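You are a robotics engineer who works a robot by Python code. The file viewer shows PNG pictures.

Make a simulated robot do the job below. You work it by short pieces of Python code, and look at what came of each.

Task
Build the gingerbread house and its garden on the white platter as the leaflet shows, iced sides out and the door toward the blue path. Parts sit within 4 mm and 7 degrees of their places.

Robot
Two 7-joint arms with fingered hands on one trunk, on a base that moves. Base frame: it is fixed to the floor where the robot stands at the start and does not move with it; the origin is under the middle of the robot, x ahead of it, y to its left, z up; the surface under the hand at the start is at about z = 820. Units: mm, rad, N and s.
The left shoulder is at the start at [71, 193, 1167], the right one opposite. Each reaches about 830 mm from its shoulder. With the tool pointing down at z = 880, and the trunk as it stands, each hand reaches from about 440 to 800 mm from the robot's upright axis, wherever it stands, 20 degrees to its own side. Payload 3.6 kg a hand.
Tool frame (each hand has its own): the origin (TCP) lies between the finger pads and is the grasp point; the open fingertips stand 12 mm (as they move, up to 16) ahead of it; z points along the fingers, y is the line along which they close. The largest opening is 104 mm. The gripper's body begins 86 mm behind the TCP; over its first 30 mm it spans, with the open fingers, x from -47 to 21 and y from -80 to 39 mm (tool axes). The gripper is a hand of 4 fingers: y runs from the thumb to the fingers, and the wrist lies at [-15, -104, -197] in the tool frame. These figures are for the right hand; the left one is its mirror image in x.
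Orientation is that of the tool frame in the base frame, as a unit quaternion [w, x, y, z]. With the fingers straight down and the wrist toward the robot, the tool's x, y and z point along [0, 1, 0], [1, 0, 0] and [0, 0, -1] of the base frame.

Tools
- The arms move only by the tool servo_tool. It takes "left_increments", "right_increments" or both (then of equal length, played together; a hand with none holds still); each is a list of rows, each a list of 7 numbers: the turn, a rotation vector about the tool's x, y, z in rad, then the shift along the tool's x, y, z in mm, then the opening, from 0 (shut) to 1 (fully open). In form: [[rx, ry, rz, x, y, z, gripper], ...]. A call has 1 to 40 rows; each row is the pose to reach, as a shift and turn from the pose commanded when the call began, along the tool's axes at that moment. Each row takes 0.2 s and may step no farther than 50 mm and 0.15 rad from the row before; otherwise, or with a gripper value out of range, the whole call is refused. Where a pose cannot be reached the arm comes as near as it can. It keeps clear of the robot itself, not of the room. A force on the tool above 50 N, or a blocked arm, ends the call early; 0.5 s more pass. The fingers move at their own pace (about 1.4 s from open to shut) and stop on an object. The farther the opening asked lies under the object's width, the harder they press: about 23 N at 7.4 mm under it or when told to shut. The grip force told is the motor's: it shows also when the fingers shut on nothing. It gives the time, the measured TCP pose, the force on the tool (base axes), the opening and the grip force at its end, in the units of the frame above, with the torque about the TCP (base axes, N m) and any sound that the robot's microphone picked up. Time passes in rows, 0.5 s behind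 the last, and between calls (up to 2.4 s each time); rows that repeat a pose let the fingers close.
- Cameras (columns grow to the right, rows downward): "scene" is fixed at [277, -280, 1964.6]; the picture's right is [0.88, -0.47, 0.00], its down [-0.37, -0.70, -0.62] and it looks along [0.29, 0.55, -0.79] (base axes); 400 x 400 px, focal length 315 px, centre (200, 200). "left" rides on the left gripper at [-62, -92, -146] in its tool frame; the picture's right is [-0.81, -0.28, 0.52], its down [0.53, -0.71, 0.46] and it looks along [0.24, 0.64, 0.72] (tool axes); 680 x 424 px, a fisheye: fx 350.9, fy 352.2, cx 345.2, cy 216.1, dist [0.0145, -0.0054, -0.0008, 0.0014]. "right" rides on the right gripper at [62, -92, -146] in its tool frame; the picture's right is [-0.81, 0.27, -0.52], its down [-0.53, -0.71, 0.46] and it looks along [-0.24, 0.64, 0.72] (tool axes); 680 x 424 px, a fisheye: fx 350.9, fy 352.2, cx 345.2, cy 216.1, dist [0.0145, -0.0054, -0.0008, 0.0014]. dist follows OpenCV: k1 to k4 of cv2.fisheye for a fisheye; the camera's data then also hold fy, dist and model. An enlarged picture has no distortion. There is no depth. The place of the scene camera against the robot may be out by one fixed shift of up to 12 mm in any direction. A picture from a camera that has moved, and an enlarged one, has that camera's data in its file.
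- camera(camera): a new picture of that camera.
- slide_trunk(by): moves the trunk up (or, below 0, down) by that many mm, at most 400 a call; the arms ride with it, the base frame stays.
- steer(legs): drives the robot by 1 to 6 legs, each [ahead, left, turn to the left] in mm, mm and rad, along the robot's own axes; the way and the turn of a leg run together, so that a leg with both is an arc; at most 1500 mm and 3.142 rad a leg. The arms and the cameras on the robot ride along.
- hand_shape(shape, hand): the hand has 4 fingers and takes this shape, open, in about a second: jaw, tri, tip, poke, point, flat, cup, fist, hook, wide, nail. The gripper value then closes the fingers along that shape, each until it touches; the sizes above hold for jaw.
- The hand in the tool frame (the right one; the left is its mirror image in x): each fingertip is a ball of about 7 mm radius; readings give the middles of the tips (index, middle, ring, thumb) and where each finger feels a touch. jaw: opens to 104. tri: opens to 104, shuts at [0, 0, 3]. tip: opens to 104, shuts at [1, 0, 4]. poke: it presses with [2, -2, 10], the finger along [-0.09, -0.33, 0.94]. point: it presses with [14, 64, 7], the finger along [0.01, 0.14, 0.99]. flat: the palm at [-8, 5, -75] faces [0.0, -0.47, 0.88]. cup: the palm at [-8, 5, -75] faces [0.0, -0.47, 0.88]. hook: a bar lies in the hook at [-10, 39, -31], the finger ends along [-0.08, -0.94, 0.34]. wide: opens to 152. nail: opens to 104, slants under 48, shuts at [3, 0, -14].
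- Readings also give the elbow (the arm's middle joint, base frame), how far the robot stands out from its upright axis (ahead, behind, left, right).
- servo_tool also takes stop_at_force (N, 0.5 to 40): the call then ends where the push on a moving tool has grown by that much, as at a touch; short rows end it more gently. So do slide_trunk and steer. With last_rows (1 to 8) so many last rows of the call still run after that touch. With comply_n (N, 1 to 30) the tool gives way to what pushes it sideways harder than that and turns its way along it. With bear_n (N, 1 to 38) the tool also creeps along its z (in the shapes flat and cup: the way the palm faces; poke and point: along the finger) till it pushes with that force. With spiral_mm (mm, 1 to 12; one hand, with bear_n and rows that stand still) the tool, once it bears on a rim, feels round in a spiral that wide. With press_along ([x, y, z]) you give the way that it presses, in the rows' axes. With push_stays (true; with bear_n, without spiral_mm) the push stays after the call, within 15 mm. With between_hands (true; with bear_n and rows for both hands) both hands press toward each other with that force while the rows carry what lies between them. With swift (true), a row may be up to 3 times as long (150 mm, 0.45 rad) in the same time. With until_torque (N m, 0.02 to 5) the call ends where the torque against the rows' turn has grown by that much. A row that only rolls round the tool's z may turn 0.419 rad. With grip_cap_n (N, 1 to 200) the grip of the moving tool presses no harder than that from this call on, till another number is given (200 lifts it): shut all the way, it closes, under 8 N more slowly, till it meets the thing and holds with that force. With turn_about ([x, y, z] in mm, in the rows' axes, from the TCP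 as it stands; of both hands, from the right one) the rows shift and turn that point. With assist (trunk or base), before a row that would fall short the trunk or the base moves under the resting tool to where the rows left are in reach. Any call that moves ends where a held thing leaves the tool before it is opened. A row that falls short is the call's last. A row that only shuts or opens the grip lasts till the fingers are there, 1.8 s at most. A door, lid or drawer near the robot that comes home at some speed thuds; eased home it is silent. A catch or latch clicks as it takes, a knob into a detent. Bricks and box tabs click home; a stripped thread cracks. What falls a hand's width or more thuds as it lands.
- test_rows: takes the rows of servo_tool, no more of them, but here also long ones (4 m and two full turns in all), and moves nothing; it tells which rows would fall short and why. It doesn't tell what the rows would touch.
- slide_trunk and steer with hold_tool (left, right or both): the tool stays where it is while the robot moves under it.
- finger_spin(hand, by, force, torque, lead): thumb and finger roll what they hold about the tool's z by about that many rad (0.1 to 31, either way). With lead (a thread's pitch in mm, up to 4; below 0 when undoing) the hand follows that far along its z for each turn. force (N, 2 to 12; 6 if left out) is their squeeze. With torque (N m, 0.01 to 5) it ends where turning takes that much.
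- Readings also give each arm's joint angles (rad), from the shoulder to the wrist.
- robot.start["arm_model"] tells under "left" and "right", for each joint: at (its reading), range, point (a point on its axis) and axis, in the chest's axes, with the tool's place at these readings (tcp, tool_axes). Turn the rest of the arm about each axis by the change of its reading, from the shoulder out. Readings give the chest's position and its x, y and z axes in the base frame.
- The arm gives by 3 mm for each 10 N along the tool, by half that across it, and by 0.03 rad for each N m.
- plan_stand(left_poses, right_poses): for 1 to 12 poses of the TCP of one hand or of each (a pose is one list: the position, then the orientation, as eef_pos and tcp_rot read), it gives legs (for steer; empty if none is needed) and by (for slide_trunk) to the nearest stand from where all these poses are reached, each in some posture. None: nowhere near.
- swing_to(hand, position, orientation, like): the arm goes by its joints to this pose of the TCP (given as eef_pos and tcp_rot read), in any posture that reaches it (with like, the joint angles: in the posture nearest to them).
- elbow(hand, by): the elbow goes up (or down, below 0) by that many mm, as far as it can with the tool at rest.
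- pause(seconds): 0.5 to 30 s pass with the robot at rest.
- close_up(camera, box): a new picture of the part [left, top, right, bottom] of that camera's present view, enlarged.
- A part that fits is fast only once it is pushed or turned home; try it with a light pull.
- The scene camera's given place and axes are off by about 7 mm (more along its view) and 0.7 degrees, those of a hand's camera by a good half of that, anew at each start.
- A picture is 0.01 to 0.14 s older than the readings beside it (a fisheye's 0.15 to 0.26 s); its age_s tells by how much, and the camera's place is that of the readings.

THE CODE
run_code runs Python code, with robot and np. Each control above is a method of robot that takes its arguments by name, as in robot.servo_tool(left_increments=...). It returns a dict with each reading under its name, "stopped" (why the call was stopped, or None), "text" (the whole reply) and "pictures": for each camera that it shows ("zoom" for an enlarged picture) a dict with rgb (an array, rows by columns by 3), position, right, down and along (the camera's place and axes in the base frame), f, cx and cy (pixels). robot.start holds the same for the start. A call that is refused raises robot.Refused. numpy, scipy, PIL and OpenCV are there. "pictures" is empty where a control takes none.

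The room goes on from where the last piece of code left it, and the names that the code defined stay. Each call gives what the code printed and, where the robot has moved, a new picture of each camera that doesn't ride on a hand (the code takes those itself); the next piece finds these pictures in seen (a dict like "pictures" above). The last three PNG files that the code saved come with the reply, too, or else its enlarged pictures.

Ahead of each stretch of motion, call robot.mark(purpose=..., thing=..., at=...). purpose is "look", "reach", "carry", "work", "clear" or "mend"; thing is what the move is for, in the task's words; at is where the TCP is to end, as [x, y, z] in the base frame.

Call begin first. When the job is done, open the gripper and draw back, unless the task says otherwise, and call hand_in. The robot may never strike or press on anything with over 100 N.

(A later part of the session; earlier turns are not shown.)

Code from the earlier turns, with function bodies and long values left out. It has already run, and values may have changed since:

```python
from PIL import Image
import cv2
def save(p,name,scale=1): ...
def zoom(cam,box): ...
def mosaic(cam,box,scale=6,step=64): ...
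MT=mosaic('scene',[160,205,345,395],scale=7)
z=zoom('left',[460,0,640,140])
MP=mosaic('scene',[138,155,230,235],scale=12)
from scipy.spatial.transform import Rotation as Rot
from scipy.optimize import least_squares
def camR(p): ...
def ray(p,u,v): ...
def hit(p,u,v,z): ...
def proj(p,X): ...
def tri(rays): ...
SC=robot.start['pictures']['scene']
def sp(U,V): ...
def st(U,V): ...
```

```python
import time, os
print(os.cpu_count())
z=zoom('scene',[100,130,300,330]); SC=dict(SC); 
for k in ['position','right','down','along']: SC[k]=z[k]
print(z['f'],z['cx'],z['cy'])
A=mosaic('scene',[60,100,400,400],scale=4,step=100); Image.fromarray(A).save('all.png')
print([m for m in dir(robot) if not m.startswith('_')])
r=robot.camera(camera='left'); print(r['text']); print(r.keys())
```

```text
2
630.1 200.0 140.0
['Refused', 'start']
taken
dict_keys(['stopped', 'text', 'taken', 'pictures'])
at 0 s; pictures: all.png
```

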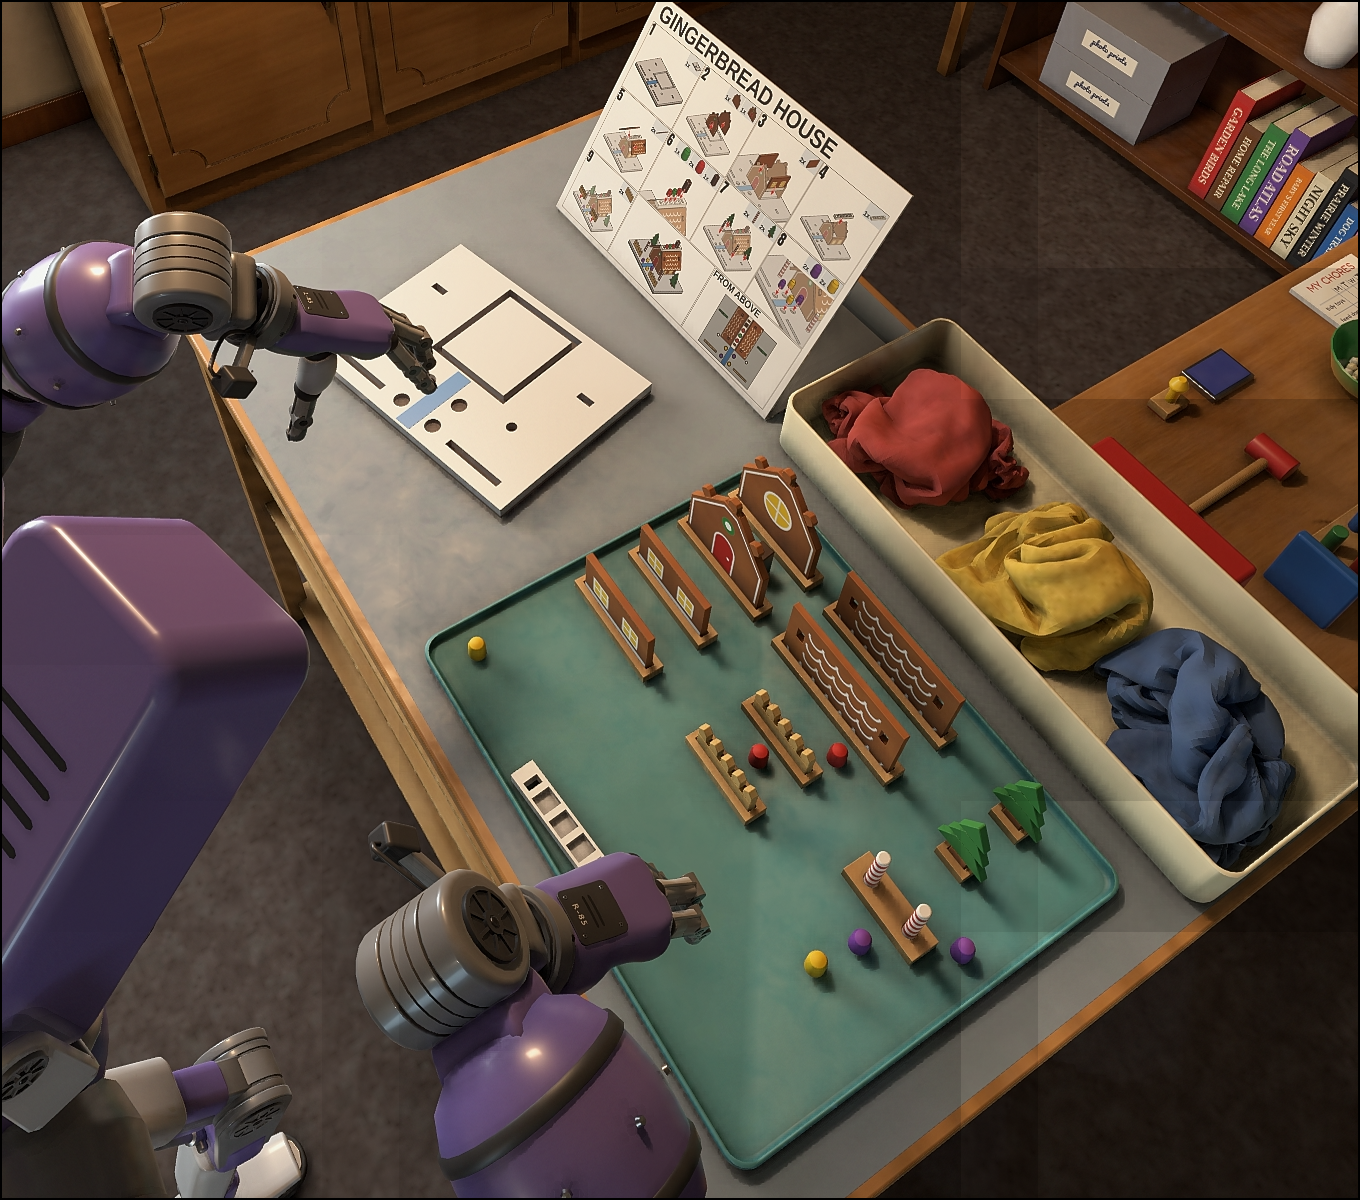

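```python
def sa(U,V): return (60+U/4,100+V/4)
for n,(U,V,z) in dict(tab_near1=(200,350,820),tab_near2=(470,860,820),tab_left1=(260,250,820),tab_left2=(600,112,820),tab_right1=(860,1197,820),tab_right2=(1300,830,820),leaf_bl=(557,207,820),leaf_br=(767,417,820),bask1=(790,400,910),bask2=(1210,885,910),tray_nl=(428,645,830),tray_nr=(745,1170,830),tray_fr=(1120,890,830)).items():
    print(n,hit(SC,*sa(U,V),z))
AM=robot.start['arm_model']
def q2R(q): return Rot.from_quat([q[1],q[2],q[3],q[0]]).as_matrix()
def R2q(R):
    q=Rot.from_matrix(R).as_quat(); q=np.array([q[3],q[0],q[1],q[2]]); return q
def rodr(a,t):
    K=np.array([[0,-a[2],a[1]],[a[2],0,-a[0]],[-a[1],a[0],0]]); return np.eye(3)+np.sin(t)*K+(1-np.cos(t))*K@K
ARM={}
for h in ['left','right']:
    m=AM[h]; ax=np.array(m['axis']); ax/=np.linalg.norm(ax,axis=1)[:,None]
    ARM[h]=dict(at=np.array(m['at']),rng=np.array(m['range']),pt=np.array(m['point']),ax=ax,tcp=np.array(m['tcp']),R=np.array(m['tool_axes']).T)
def fk(h,q,full=False):
    m=ARM[h]; R=np.eye(3); t=np.zeros(3); P=[];A=[]
    for i in range(7):
        P.append(R@m['pt'][i]+t);A.append(R@m['ax'][i])
        Ri=rodr(m['ax'][i],q[i]-m['at'][i]); ti=m['pt'][i]-Ri@m['pt'][i]
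        t=R@ti+t; R=R@Ri
    p=R@m['tcp']+t; Rt=R@m['R']
    return (p,Rt,np.array(P),np.array(A)) if full else (p,Rt)
S=robot.start
Cp=np.array(S['chest position']);CR=np.array(S['chest axes']).T
for h in ['left','right']:
    p,Rt,P,A=fk(h,S[h+'_joint angles'],True); print(h,CR@p+Cp,S[h+'_eef_pos']); print((CR@P.T).T+Cp); print('wrist in tool',(P-p)@Rt, A@Rt)
```

```text
tab_near1 [354.11 781.47 820.  ]
tab_near2 [380.56  87.87 820.  ]
tab_left1 [473.82 907.09 820.  ]
tab_left2 [988.5  942.35 820.  ]
tab_right1 [ 536.11 -285.34  820.  ]
tab_right2 [1059.94 -241.64  820.  ]
leaf_bl [844.9  799.95 820.  ]
leaf_br [895.01 381.15 820.  ]
bask1 [880.72 336.72 910.  ]
bask2 [ 897.89 -242.39  910.  ]
tray_nl [433.37 294.92 830.  ]
tray_nr [ 465.87 -229.19  830.  ]
tray_fr [ 872.06 -205.73  830.  ]
left [ 440.21  380.39 1108.54] [438.8, 382.1, 1108.2]
[[  71.82  123.7  1166.43]
 [  71.82  191.7  1166.43]
 [  81.38  283.59 1151.18]
 [ 127.63  498.18 1132.56]
 [ 203.51  482.68 1190.36]
 [ 335.56  395.39 1305.7 ]
 [ 368.76  395.41 1261.81]]
wrist in tool [[-257.17 -368.    -58.45]
 [-189.17 -368.09  -58.39]
 [ -97.28 -358.67  -43.05]
 [ 117.36 -312.73  -24.2 ]
 [ 102.02 -236.77  -81.95]
 [  15.03 -104.5  -197.25]
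 [  15.05  -71.34 -153.32]] [[-1.    0.   -0.  ]
 [ 0.    0.85 -0.53]
 [-0.98 -0.1  -0.16]
 [-0.19  0.57  0.8 ]
 [ 0.44 -0.68  0.59]
 [-0.9  -0.36  0.27]
 [-0.   -0.6  -0.8 ]]
right [ 413.35  -82.36 1061.02] [412.5, -80.8, 1061.6]
[[  71.82 -125.5  1166.43]
 [  71.82 -193.5  1166.43]
 [ 145.   -251.43 1159.45]
 [ 333.04 -366.22 1155.2 ]
 [ 344.39 -278.11 1193.27]
 [ 308.96  -96.87 1258.43]
 [ 342.08  -97.05 1214.47]]
wrist in tool [[ -43.99 -341.56 -105.12]
 [-111.99 -341.42 -105.03]
 [-169.76 -268.1   -98.02]
 [-284.14  -79.8   -93.76]
 [-196.06  -68.66 -131.96]
 [ -14.98 -104.51 -197.33]
 [ -15.03  -71.36 -153.39]] [[-1.    0.    0.  ]
 [ 0.   -0.09  1.  ]
 [-0.62  0.78  0.07]
 [-0.37 -0.2  -0.91]
 [ 0.92 -0.18 -0.33]
 [ 0.06 -0.8   0.6 ]
 [-0.    0.6   0.8 ]]
at 0 s; pictures: none, as the robot has not moved
```

```python
zl1=zoom('left',[385,40,535,190]); zl2=zoom('left',[460,0,640,140]); zr1=zoom('right',[120,0,260,140]); zr2=zoom('right',[240,40,400,200])
def RL(z,s,U,V): return ray(z,U/s,V/s)
pts={
'gF_eaveR':[(zl1,1.6,590,447),(zr1,1.5,677,455)],
'gF_eaveL':[(zl1,1.6,176,757),(zr1,1.5,228,152)],
'gF_iceTopL':[(zl1,1.6,279,515),(zr1,1.5,436,122)],
'gF_iceTopR':[(zl1,1.6,354,456),(zr1,1.5,520,179)],
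'gF_knob':[(zl1,1.6,433,669),(zr1,1.5,479,434)],
'gF_wreath':[(zl1,1.6,347,551),(zr1,1.5,468,238)],
'gB_iceTopL':[(zl1,1.6,153,405),(zr1,1.5,580,58)],
'gB_iceTopR':[(zl1,1.6,222,350),(zr1,1.5,656,110)],
'w2_topL':[(zl1,1.6,321,893),(zr1,1.5,58,251)],
'w2_topR':[(zl1,1.6,734,590),(zr1,1.5,526,552)],
'w2_topRb':[(zl1,1.6,714,576),(zr1,1.5,543,540)],
'w1_topR':[(zl1,1.6,942,739),(zr1,1.5,365,677)],
'w1_topRb':[(zl1,1.6,919,722),(zr1,1.5,385,661)],
'w1_holdRtop':[(zl1,1.6,1022,887),(zr1,1.5,363,871)],
'w1_holdRbot':[(zl1,1.6,1025,917),(zr1,1.5,362,901)],
'roof1_topL':[(zl1,1.6,718,268),(zr1,1.5,840,497)],
'roof1_topR':[(zl2,1.6,486,421),(zr2,1.5,535,448)],
'roof2_topR':[(zl2,1.6,362,392),(zr2,1.5,598,320)],
'roof2_topL':[(zl1,1.6,554,177),(zr1,1.5,940,410)],
'cane1_top':[(zl2,1.6,849,363),(zr2,1.5,663,823)],
'tree1_top':[(zl2,1.6,712,238),(zr2,1.5,843,636)],
}
for n,l in pts.items():
    X,e=tri([RL(*a) for a in l]); print(n,X,e)
for yaw in [197.7,107.7,-72.3,17.7]:
    a=np.radians(yaw); y=np.array([np.cos(a),np.sin(a),0]); zz=np.array([0,0,-1.]); R=np.stack([np.cross(y,zz),y,zz],1)
    for h in ['left','right']:
        r=robot.plan_stand(**{h+'_poses':[[737,625,915]+list(map(float,R2q(R)))]}); print(yaw,h,r['text'])
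```

```text
gF_eaveR [738.18 176.04 887.37] [0.8, 0.8]
gF_eaveL [730.61 296.28 887.55] [1.0, 1.0]
gF_iceTopL [736.3  247.9  928.19] [0.8, 0.8]
gF_iceTopR [737.84 227.   928.42] [0.6, 0.6]
gF_knob [737.24 229.31 854.04] [1.6, 1.6]
gF_wreath [736.27 237.24 906.25] [1.1, 1.1]
gB_iceTopL [801.56 252.31 927.98] [0.5, 0.5]
gB_iceTopR [802.97 231.08 928.41] [0.0, 0.0]
w2_topL [666.7  287.86 885.46] [1.5, 1.5]
w2_topR [676.31 178.01 883.08] [1.8, 1.8]
w2_topRb [683.63 178.38 882.9 ] [1.6, 1.6]
w1_topR [611.36 173.56 882.58] [2.2, 2.2]
w1_topRb [618.21 173.93 882.89] [1.8, 1.8]
w1_holdRtop [603.28 165.53 830.46] [2.6, 2.6]
w1_holdRbot [603.49 165.5  818.86] [2.5, 2.5]
roof1_topL [746.22 134.36 903.1 ] [1.2, 1.2]
roof1_topR [759.58 -23.71 898.7 ] [0.6, 0.6]
roof2_topR [824.01 -19.29 899.19] [0.1, 0.1]
roof2_topL [813.1  138.05 902.25] [0.7, 0.7]
cane1_top [689.79 -99.68 881.71] [1.6, 1.6]
tree1_top [ 769.68 -118.88  900.88] [0.4, 0.4]
197.7 left legs: None
by: None
197.7 right legs: [[450.0, 1200.0, 0.0]]
by: 0.0
107.7 left legs: [[75.0, 450.0, 0.0], [0.0, 0.0, -1.047]]
by: 0.0
107.7 right legs: [[75.0, 525.0, 0.0], [0.0, 0.0, 1.047]]
by: -100.0
-72.3 left legs: [[75.0, 525.0, 0.0], [0.0, 0.0, -0.524]]
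by: -100.0
-72.3 right legs: [[75.0, 675.0, 0.0], [0.0, 0.0, 0.524]]
by: -100.0
17.7 left legs: [[75.0, 225.0, 0.0], [0.0, 0.0, -0.262]]
by: -100.0
17.7 right legs: [[75.0, 600.0, 0.0], [0.0, 0.0, 0.262]]
by: 0.0
at 0 s; pictures: scene, 068_zoom.png, 069_zoom.png, 070_zoom.png
```

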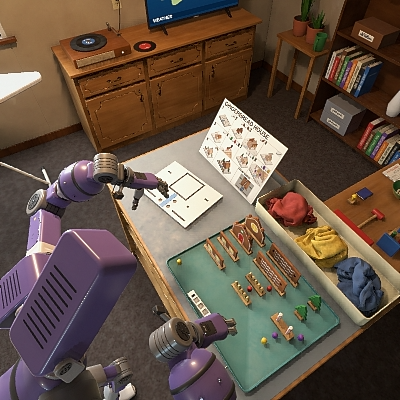

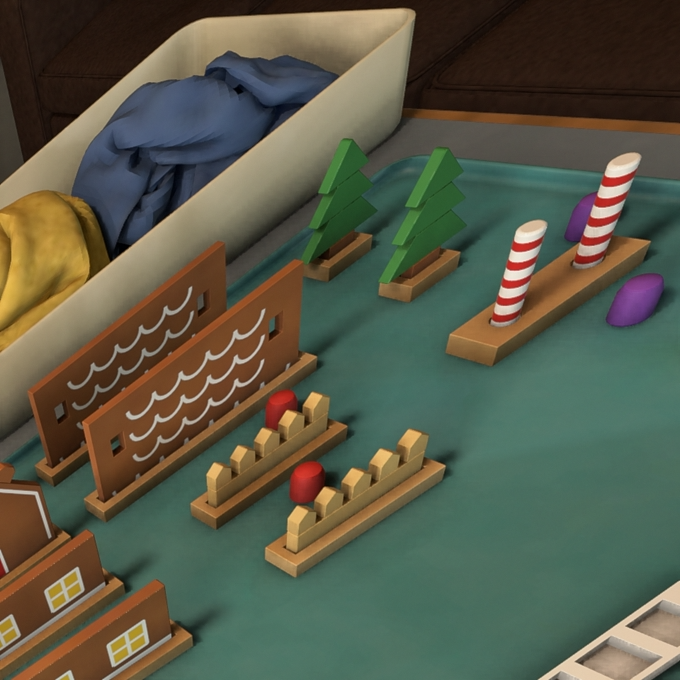

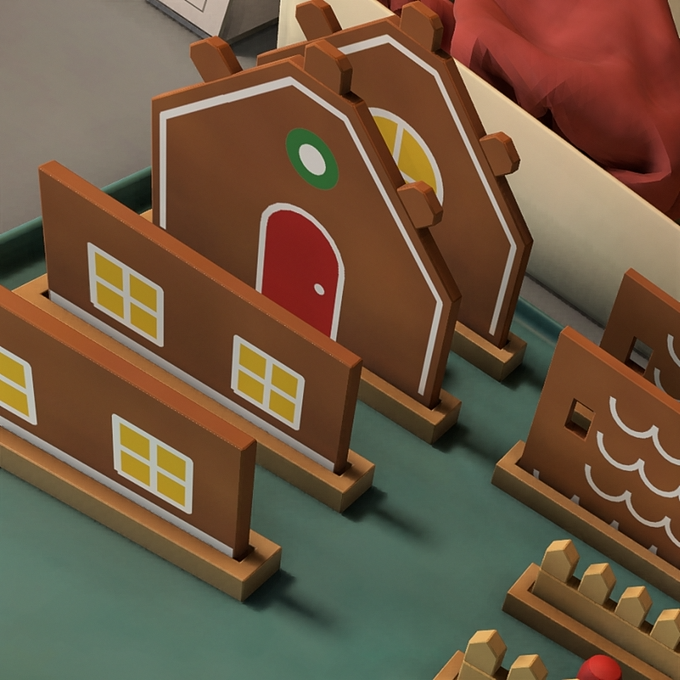

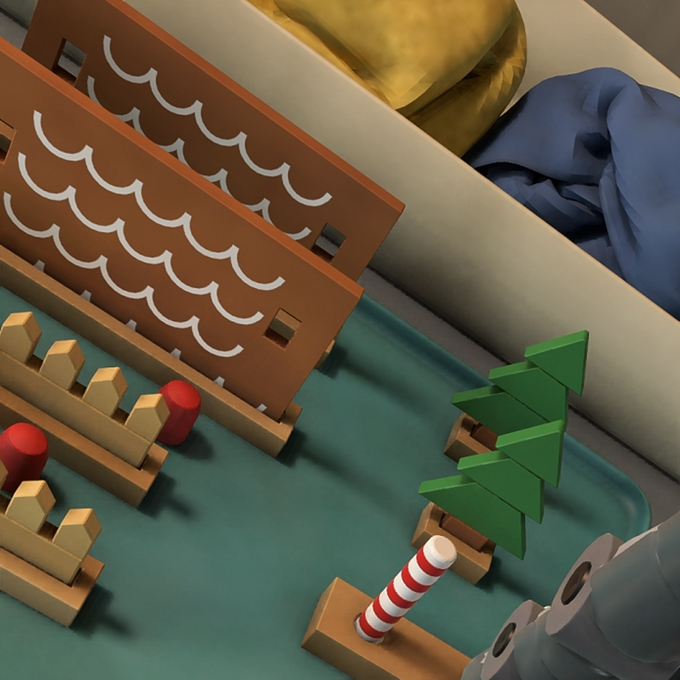

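```python
import pickle,copy
CAL={c:np.zeros(6) for c in ['scene','left','right']}   # rotvec (cam frame), shift (cam frame)
def cal(p,c,x=None):
    x=CAL[c] if x is None else x
    R=camR(p); q=dict(p); R2=R@Rot.from_rotvec(x[:3]).as_matrix()
    q['position']=np.array(p['position'])+R@x[3:]; q['right'],q['down'],q['along']=R2.T; return q
SCM=dict(SC); SCM.update(f=315.05*7,cx=(200-160)*7,cy=(200-205)*7,rgb=MT)
SCP=dict(SC); SCP.update(f=315.05*12,cx=(200-138)*12,cy=(200-155)*12,rgb=MP)
scp={'gF_knob':(573,243),'gF_wreath':(574,185),'w2_topL':(422,187),'w2_topR':(533,334),'w2_topRb':(546,326),'w1_topR':(433,390),'w1_topRb':(446,382),'w1_holdRtop':(427,452),
'roof1_topL':(687,325),'roof1_topR':(883,559),'roof2_topR':(979,497),'roof2_topL':(782,270),'cane1_top':(846,766),'gF_eaveL':(512,126),'gF_eaveR':(634,289)}
obs=[]
names=list(pts)
for i,n in enumerate(names):
    for (z,s,U,V),c in zip(pts[n],['left','right']): obs.append((i,c,z,U/s,V/s,1.2))
    if n in scp: obs.append((i,'scene',SCM,*scp[n],1.5))
X0=np.array([tri([RL(*a) for a in pts[n]])[0] for n in names])
def res(x):
    C=dict(zip(['scene','left','right'],x[:18].reshape(3,6))); X=x[18:].reshape(-1,3); r=[]
    for i,c,z,u,v,s in obs: r+=list((proj(cal(z,c,C[c]),X[i])[0]-[u,v])/s)
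    r+=list(C['scene']/[.007,.007,.007,8,8,10])+list(C['left']/[.004,.004,.004,2.3,2.3,2.3])+list(C['right']/[.004,.004,.004,2.3,2.3,2.3])
    return np.array(r)
o=least_squares(res,np.r_[np.zeros(18),X0.ravel()],loss='soft_l1')
C=o.x[:18].reshape(3,6); print(np.c_[np.degrees(C[:,:3]),C[:,3:]]); X=o.x[18:].reshape(-1,3)
for c,x in zip(['scene','left','right'],C): CAL[c]=x
rr=res(o.x)[:2*len(obs)].reshape(-1,2)
for i,n in enumerate(names): print(n,X[i],[np.round(np.linalg.norm(r),1) for r,ob in zip(rr,obs) if ob[0]==i])
PT=dict(zip(names,X))
def rectify(p,O,ex,ey,xr,yr,s=8,grid=10):
    xs=np.arange(xr[0],xr[1],1/s)+.5/s; ys=np.arange(yr[1],yr[0],-1/s)-.5/s
    XX,YY=np.meshgrid(xs,ys); P=np.array(O)+XX[...,None]*np.array(ex)+YY[...,None]*np.array(ey)
    uv=proj(p,P.reshape(-1,3)).reshape(XX.shape+(2,)).astype(np.float32)-0.5
    im=cv2.remap(np.ascontiguousarray(p['rgb']).astype(np.uint8),uv[...,0],uv[...,1],cv2.INTER_CUBIC)
    if grid:
        ov=im.copy()
        for g in np.arange(np.ceil(xr[0]/grid)*grid,xr[1],grid):
            u=int(round((g-xr[0])*s)); cv2.line(ov,(u,0),(u,im.shape[0]),(0,255,255),1); cv2.putText(im,'%g'%g,(u+2,12),0,0.4,(255,255,0),1);cv2.putText(ov,'%g'%g,(u+2,12),0,0.4,(255,255,0),1)
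        for g in np.arange(np.ceil(yr[0]/grid)*grid,yr[1],grid):
            v=int(round((yr[1]-g)*s)); cv2.line(ov,(0,v),(im.shape[1],v),(0,255,255),1); cv2.putText(im,'%g'%g,(2,v-2),0,0.4,(255,255,0),1);cv2.putText(ov,'%g'%g,(2,v-2),0,0.4,(255,255,0),1)
        im=cv2.addWeighted(im,0.65,ov,0.35,0)
    return im
def sv(im,n): Image.fromarray(im).save(n)
a,b=PT['gF_eaveL'],PT['gF_eaveR']; ex=(b-a); ex[2]=0; ex/=np.linalg.norm(ex); up=np.array([0,0,1.])
O=(a+b)/2; 
n=np.cross(ex,up); top=(PT['gF_iceTopL']+PT['gF_iceTopR'])/2; ey=top-O; ey-=ex*(ey@ex); ey/=np.linalg.norm(ey); print('gable',O,ex,ey)
sv(rectify(cal(zr1,'right'),O,ex,ey,(-70,70),(-70,65)),'a.png')
sv(rectify(cal(zl1,'left'),O,ex,ey,(-70,70),(-70,65)),'b.png')
zr3=zoom('right',[205,20,345,160])
a,b=PT['roof1_topL'],PT['roof1_topR']; ex=(b-a); ex/=np.linalg.norm(ex); print(np.linalg.norm(b-a),ex)
sv(rectify(cal(zr3,'right'),(a+b)/2,ex,up,(-90,90),(-90,10)),'c.png')
```

```text
[[ 0.   -0.09  0.05  1.7   2.04 -0.44]
 [ 0.01  0.05  0.07  0.14  1.49 -5.94]
 [-0.03  0.15 -0.01  0.06 -1.61  4.22]]
gF_eaveR [738.48 172.82 886.81] [np.float64(0.4), np.float64(0.9), np.float64(2.8)]
gF_eaveL [734.33 294.73 884.39] [np.float64(1.1), np.float64(0.2), np.float64(2.7)]
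gF_iceTopL [738.23 245.29 926.53] [np.float64(0.0), np.float64(0.0)]
gF_iceTopR [739.2  224.16 927.2 ] [np.float64(0.2), np.float64(0.2)]
gF_knob [738.41 226.59 852.71] [np.float64(0.5), np.float64(0.5), np.float64(0.3)]
gF_wreath [737.8  234.53 904.8 ] [np.float64(0.3), np.float64(0.4), np.float64(0.3)]
gB_iceTopL [803.9  249.8  926.35] [np.float64(0.1), np.float64(0.1)]
gB_iceTopR [804.65 228.38 927.22] [np.float64(0.7), np.float64(0.7)]
w2_topL [669.11 285.82 882.66] [np.float64(0.5), np.float64(0.4), np.float64(0.2)]
w2_topR [675.89 174.82 882.99] [np.float64(0.9), np.float64(0.3), np.float64(1.0)]
w2_topRb [683.65 175.25 882.63] [np.float64(0.2), np.float64(0.4), np.float64(0.6)]
w1_topR [610.75 170.38 882.69] [np.float64(0.5), np.float64(0.3), np.float64(1.9)]
w1_topRb [617.74 170.79 882.97] [np.float64(0.4), np.float64(0.5), np.float64(1.0)]
w1_holdRtop [602.88 162.42 830.47] [np.float64(0.2), np.float64(0.6), np.float64(1.1)]
w1_holdRbot [602.93 162.48 819.07] [np.float64(0.2), np.float64(0.2)]
roof1_topL [744.62 131.21 904.03] [np.float64(1.1), np.float64(0.6), np.float64(0.9)]
roof1_topR [755.34 -25.19 902.15] [np.float64(0.9), np.float64(0.6), np.float64(1.2)]
roof2_topR [820.16 -21.07 902.1 ] [np.float64(1.0), np.float64(0.5), np.float64(0.6)]
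roof2_topL [811.21 134.99 903.24] [np.float64(1.0), np.float64(0.5), np.float64(1.6)]
cane1_top [682.16 -98.16 888.53] [np.float64(0.9), np.float64(0.9), np.float64(0.7)]
tree1_top [ 762.26 -117.78  907.  ] [np.float64(2.1), np.float64(0.8)]
gable [736.41 233.77 885.6 ] [ 0.03 -1.    0.  ] [0.06 0.   1.  ]
156.78387911748217 [ 0.07 -1.   -0.01]
at 0 s; pictures: a.png, b.png, c.png
```

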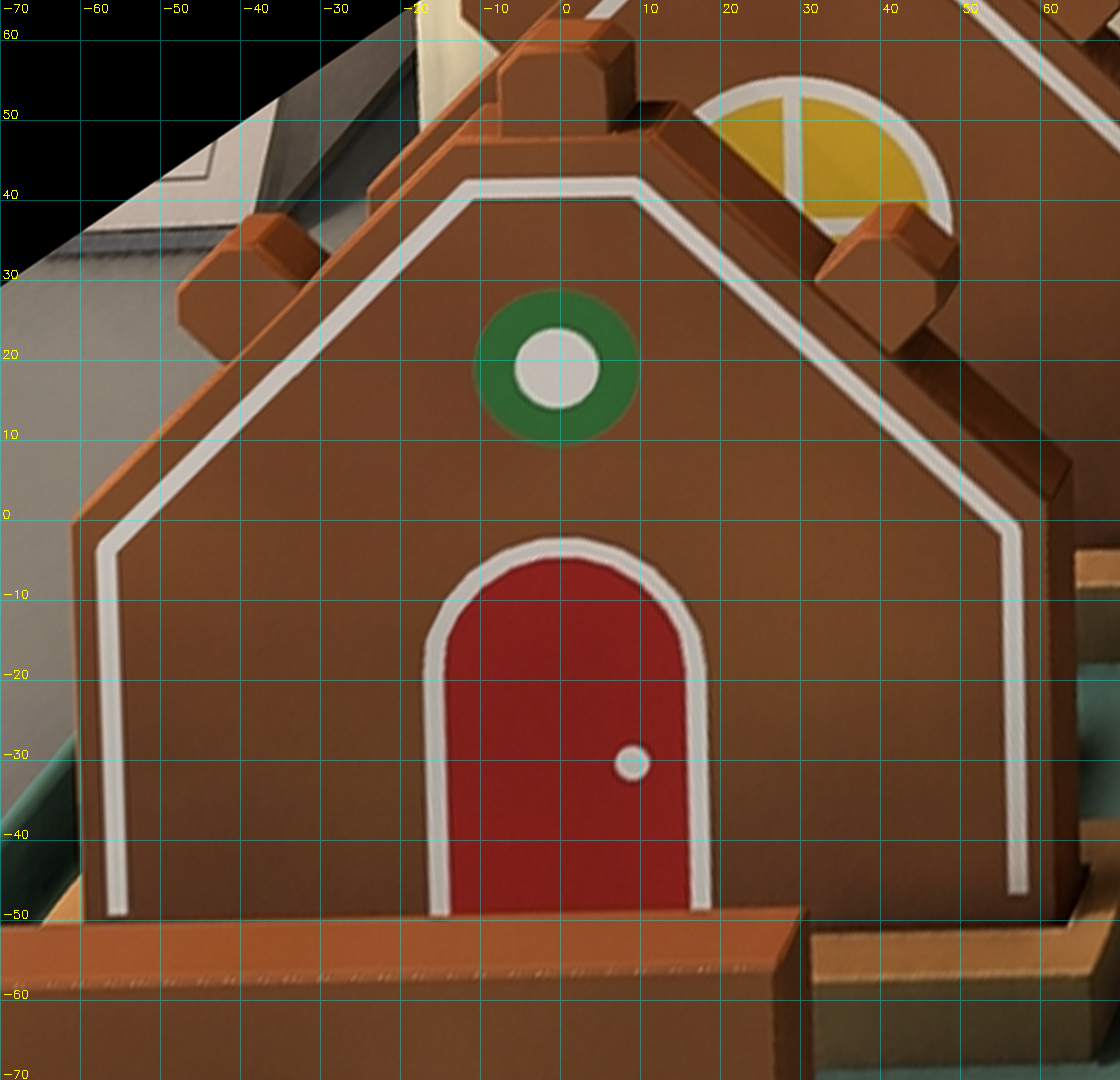

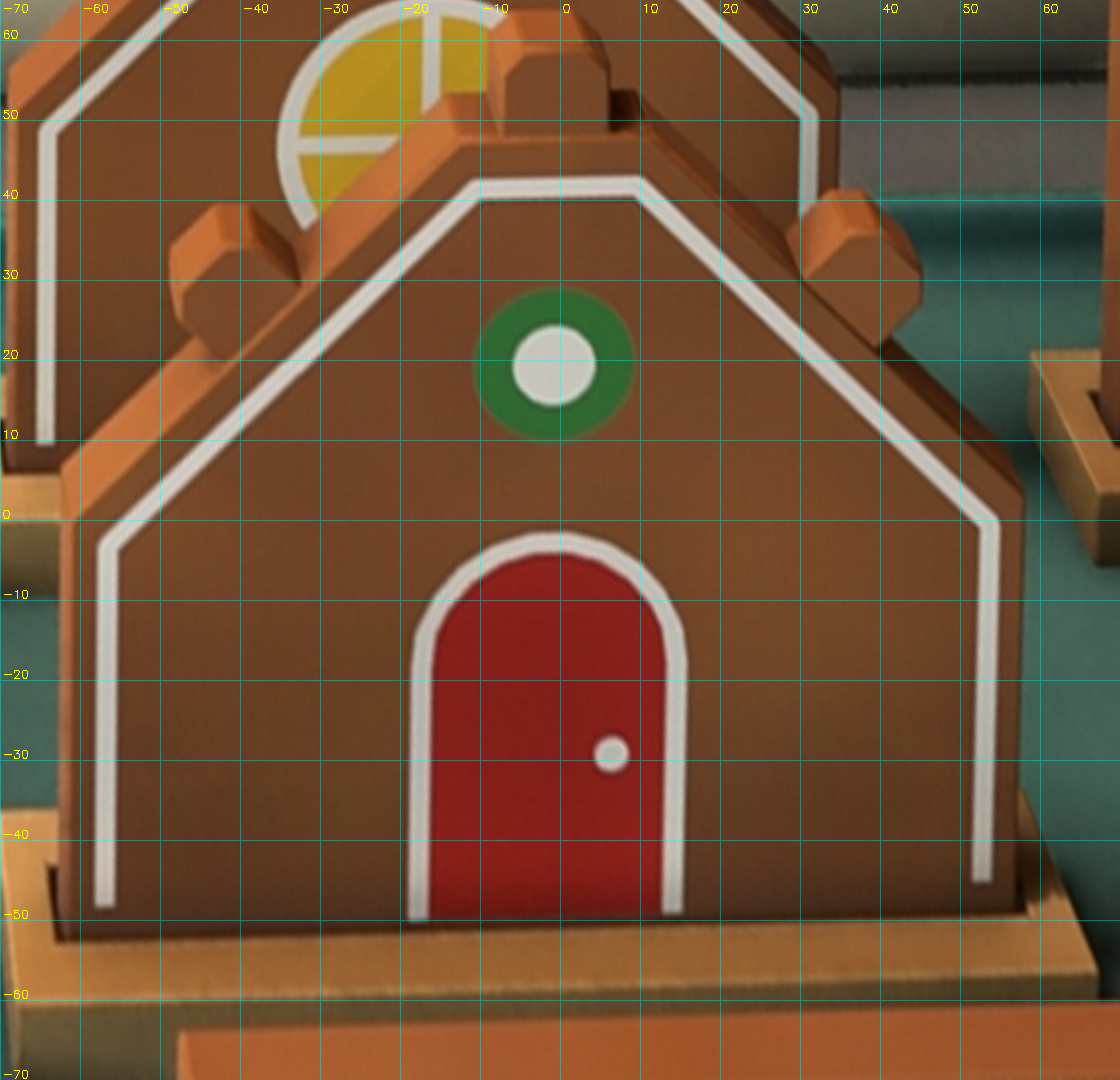

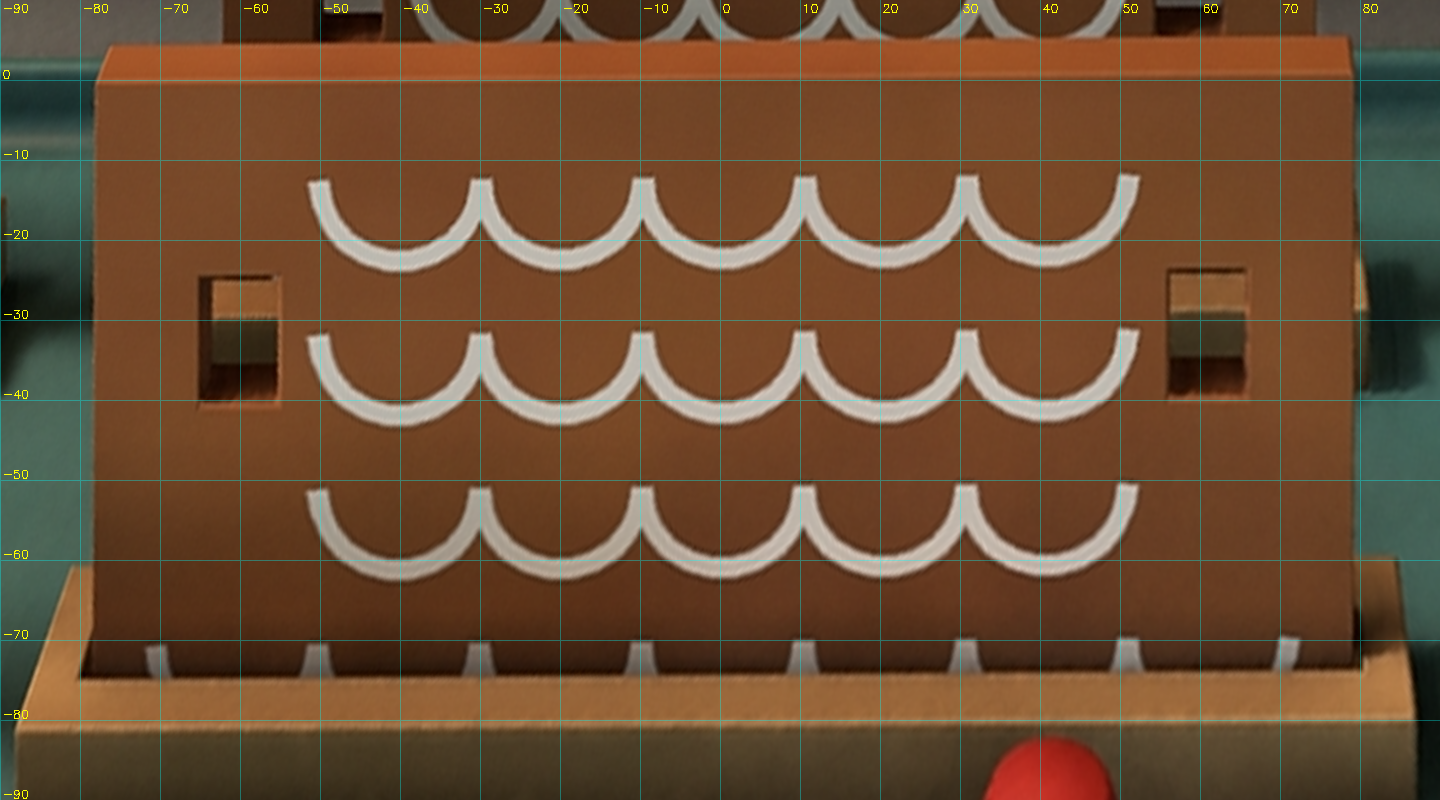

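```python
zl3=zoom('left',[285,180,425,330]); save(zl3,'a.png',1.5)
zl4=zoom('left',[215,290,345,424]); save(zl4,'b.png',1.5)
zr4=zoom('right',[70,180,230,300]); save(zr4,'c.png',1.5)
```

```text
at 0 s; pictures: a.png, b.png, c.png
```

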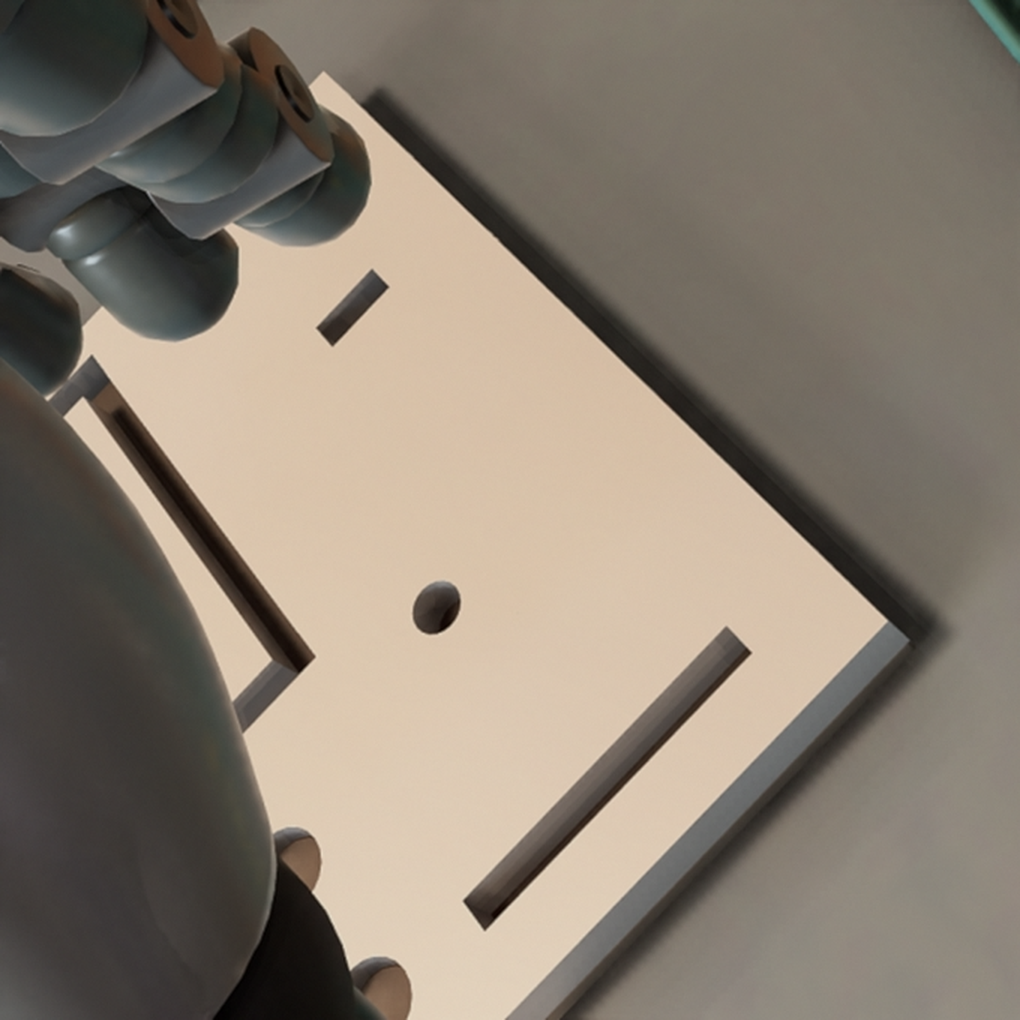

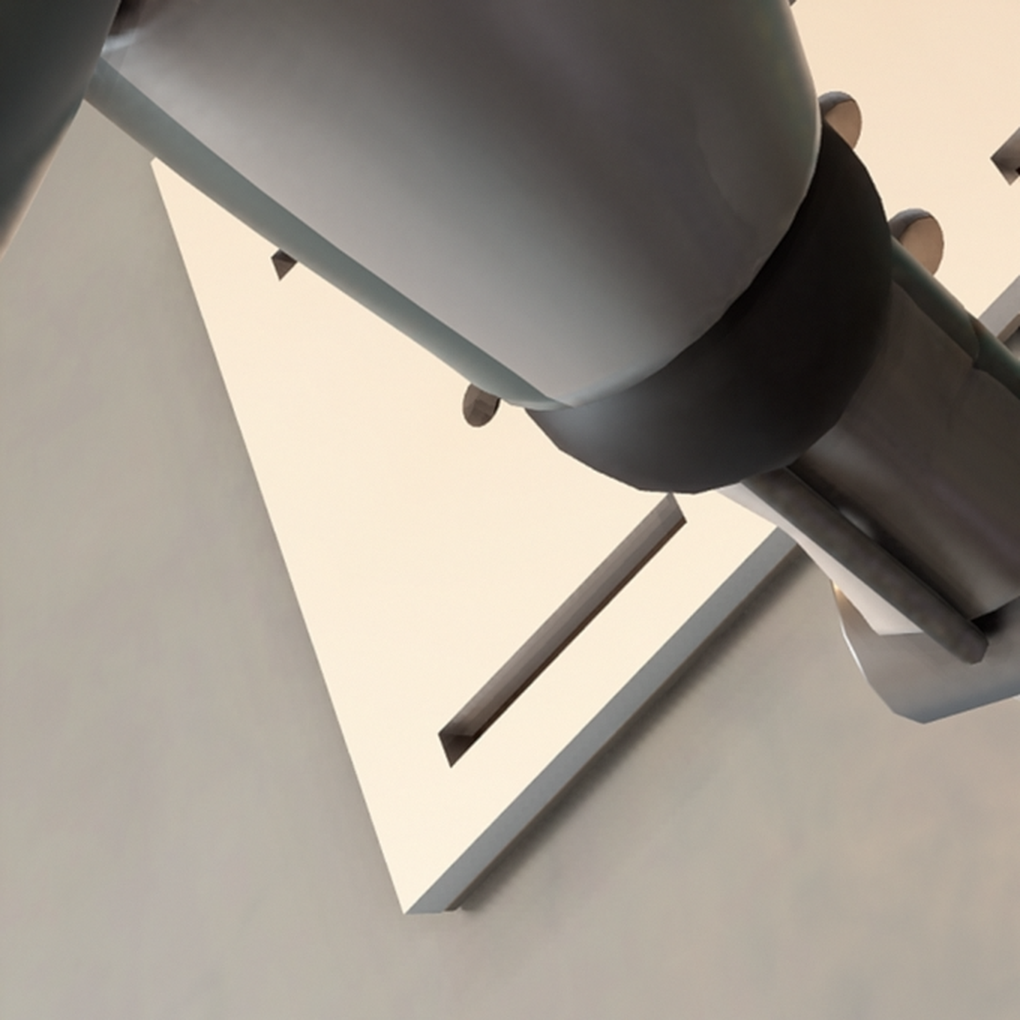

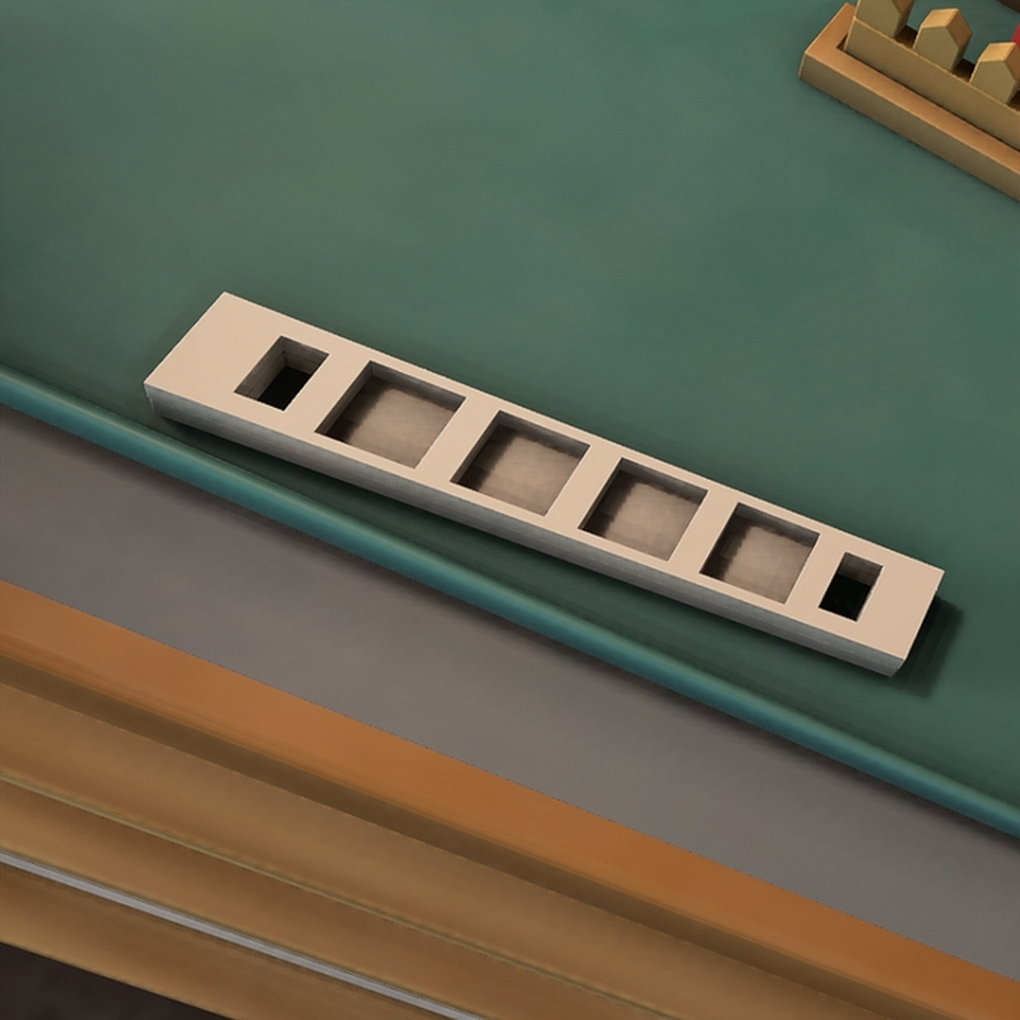

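```python
P2={
'c_nr':[('left',zl3,1.5,888,622),('scene',SCP,1,566,871)],
'c_fr':[('left',zl3,1.5,324,71),('scene',SCP,1,1019,493)],
'c_fl':[('left',zl4,1.5,151,163),('scene',SCP,1,446,72)],
'g_nr':[('left',zl3,1.5,315,657),('scene',SCP,1,575,551)],
'g_fr':[('left',zl3,1.5,92,355),('scene',SCP,1,809,366)],
'caneR':[('left',zl3,1.5,437,607),('scene',SCP,1,599,620)],
'fR_a':[('left',zl3,1.5,463,903),('scene',SCP,1,416,658)],
'fR_b':[('left',zl3,1.5,485,931),('scene',SCP,1,400,672)],
'fR_c':[('left',zl3,1.5,752,652),('scene',SCP,1,553,799)],
'fR_d':[('left',zl3,1.5,726,626),('scene',SCP,1,569,785)],
'tR_a':[('left',zl3,1.5,316,328),('scene',SCP,1,807,517)],
'tR_c':[('left',zl3,1.5,389,287),('scene',SCP,1,832,560)],
'fL_c':[('left',zl4,1.5,687,521),('scene',SCP,1,206,508)],
'rid_a':[('right',zr4,1.5,224,292),('scene',SCM,1,232,595)],
'rid_b':[('right',zr4,1.5,143,384),('scene',SCM,1,194,620)],
}
for n in list(P2):
    if n not in names: names.append(n)
    for c,z,s,U,V in P2[n]: obs.append((names.index(n),c,z,U/s,V/s,1.2 if c!='scene' else 2.0))
X0=np.array([PT[n] if n in PT else tri([ray(cal(z,c),U/s,V/s) for c,z,s,U,V in P2[n]])[0] for n in names])
flat=[names.index(n) for n in P2 if not n.startswith('rid')]
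def res2(x):
    X=x[18:].reshape(-1,3); return np.r_[res(x),(X[flat,2]-X[flat,2].mean())/0.3]
o=least_squares(res2,np.r_[np.zeros(18),X0.ravel()],loss='soft_l1')
C=o.x[:18].reshape(3,6); print(np.c_[np.degrees(C[:,:3]),C[:,3:]]); X=o.x[18:].reshape(-1,3)
for c,x in zip(['scene','left','right'],C): CAL[c]=x
rr=res(o.x)[:2*len(obs)].reshape(-1,2)
for i,n in enumerate(names): print(n,X[i],[float(np.round(np.linalg.norm(r),1)) for r,ob in zip(rr,obs) if ob[0]==i])
PT=dict(zip(names,X))
zt=X[flat,2].mean()
G=[hit(cal(SCP,'scene'),U,V,zt) for U,V in [(595,209),(809,366),(575,551),(361,384)]]
O=np.mean(G,0); d=PT['c_fl']-PT['c_fr']; ey=d/np.linalg.norm(d); ey[2]=0; ex=np.cross(ey,up); print(O,np.degrees(np.arctan2(ex[1],ex[0])))
sv(rectify(cal(SCP,'scene'),O,-ey,ex,(-170,170),(-170,90),s=4.5),'a.png')
zr=(PT['rid_a'][2]+PT['rid_b'][2])/2
Q=[hit(cal(zr4,'right'),U/1.5,V/1.5,zr) for U,V in [(224,292),(143,384),(906,660),(944,571)]]
Or=np.mean(Q,0); e1=(Q[2]+Q[3]-Q[0]-Q[1]); e1/=np.linalg.norm(e1); print(Or,e1)
sv(rectify(cal(zr4,'right'),Or,e1,np.cross(up,e1),(-90,90),(-40,25),s=8),'b.png')
```

```text
[[ 0.03 -0.11  0.03  1.64  2.55 -2.03]
 [-0.01  0.07  0.05  0.3   1.47 -5.53]
 [-0.1   0.15 -0.02 -0.06 -1.97  3.84]]
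gF_eaveR [738.25 172.84 886.6 ] [0.5, 1.0, 2.7]
gF_eaveL [734.01 294.66 884.24] [1.2, 0.2, 3.0]
gF_iceTopL [737.94 245.28 926.36] [0.1, 0.1]
gF_iceTopR [738.93 224.17 927.01] [0.3, 0.3]
gF_knob [738.13 226.57 852.55] [0.4, 0.5, 0.5]
gF_wreath [737.55 234.54 904.62] [0.3, 0.3, 0.5]
gB_iceTopL [803.65 249.79 926.06] [0.0, 0.0]
gB_iceTopR [804.42 228.38 926.93] [0.8, 0.8]
w2_topL [668.76 285.76 882.65] [0.6, 0.5, 0.2]
w2_topR [675.63 174.85 882.9 ] [0.9, 0.4, 1.0]
w2_topRb [683.39 175.28 882.53] [0.2, 0.4, 0.6]
w1_topR [610.46 170.42 882.7 ] [0.6, 0.3, 1.9]
w1_topRb [617.46 170.83 882.97] [0.4, 0.5, 0.9]
w1_holdRtop [602.59 162.44 830.5 ] [0.3, 0.7, 1.2]
w1_holdRbot [602.62 162.51 819.13] [0.0, 0.1]
roof1_topL [744.48 131.26 903.78] [1.0, 0.6, 0.8]
roof1_topR [755.42 -25.22 901.77] [0.9, 0.6, 1.2]
roof2_topR [820.34 -21.11 901.63] [1.1, 0.6, 0.7]
roof2_topL [811.15 135.04 902.89] [0.9, 0.6, 1.5]
cane1_top [682.27 -98.3  888.08] [1.0, 0.8, 0.6]
tree1_top [ 762.48 -117.92  906.54] [2.1, 0.8]
c_nr [564.18 400.13 834.55] [0.4, 1.0]
c_fr [794.64 473.6  834.58] [0.5, 0.9]
c_fl [696.69 782.38 834.59] [0.0, 0.0]
g_nr [630.77 527.22 834.57] [0.3, 0.5]
g_fr [754.02 566.62 834.62] [0.4, 0.6]
caneR [624.62 493.56 834.6 ] [0.1, 0.2]
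fR_a [556.85 509.87 834.6 ] [0.1, 0.1]
fR_b [548.8  506.96 834.59] [0.1, 0.2]
fR_c [573.81 429.1  834.6 ] [0.1, 0.2]
fR_d [582.07 431.99 834.61] [0.3, 0.5]
tR_a [716.98 500.41 834.61] [0.2, 0.3]
tR_c [715.12 477.67 834.59] [0.1, 0.2]
fL_c [515.42 612.34 834.58] [0.2, 0.4]
rid_a [468.86 138.37 831.35] [0.0, 0.1]
rid_b [445.57 136.41 827.05] [0.2, 0.6]
[673.93 604.56 834.59] 17.599909991379317
[469.07  58.32 829.2 ] [ 0.15 -0.99  0.  ]
at 0 s; pictures: a.png, b.png
```

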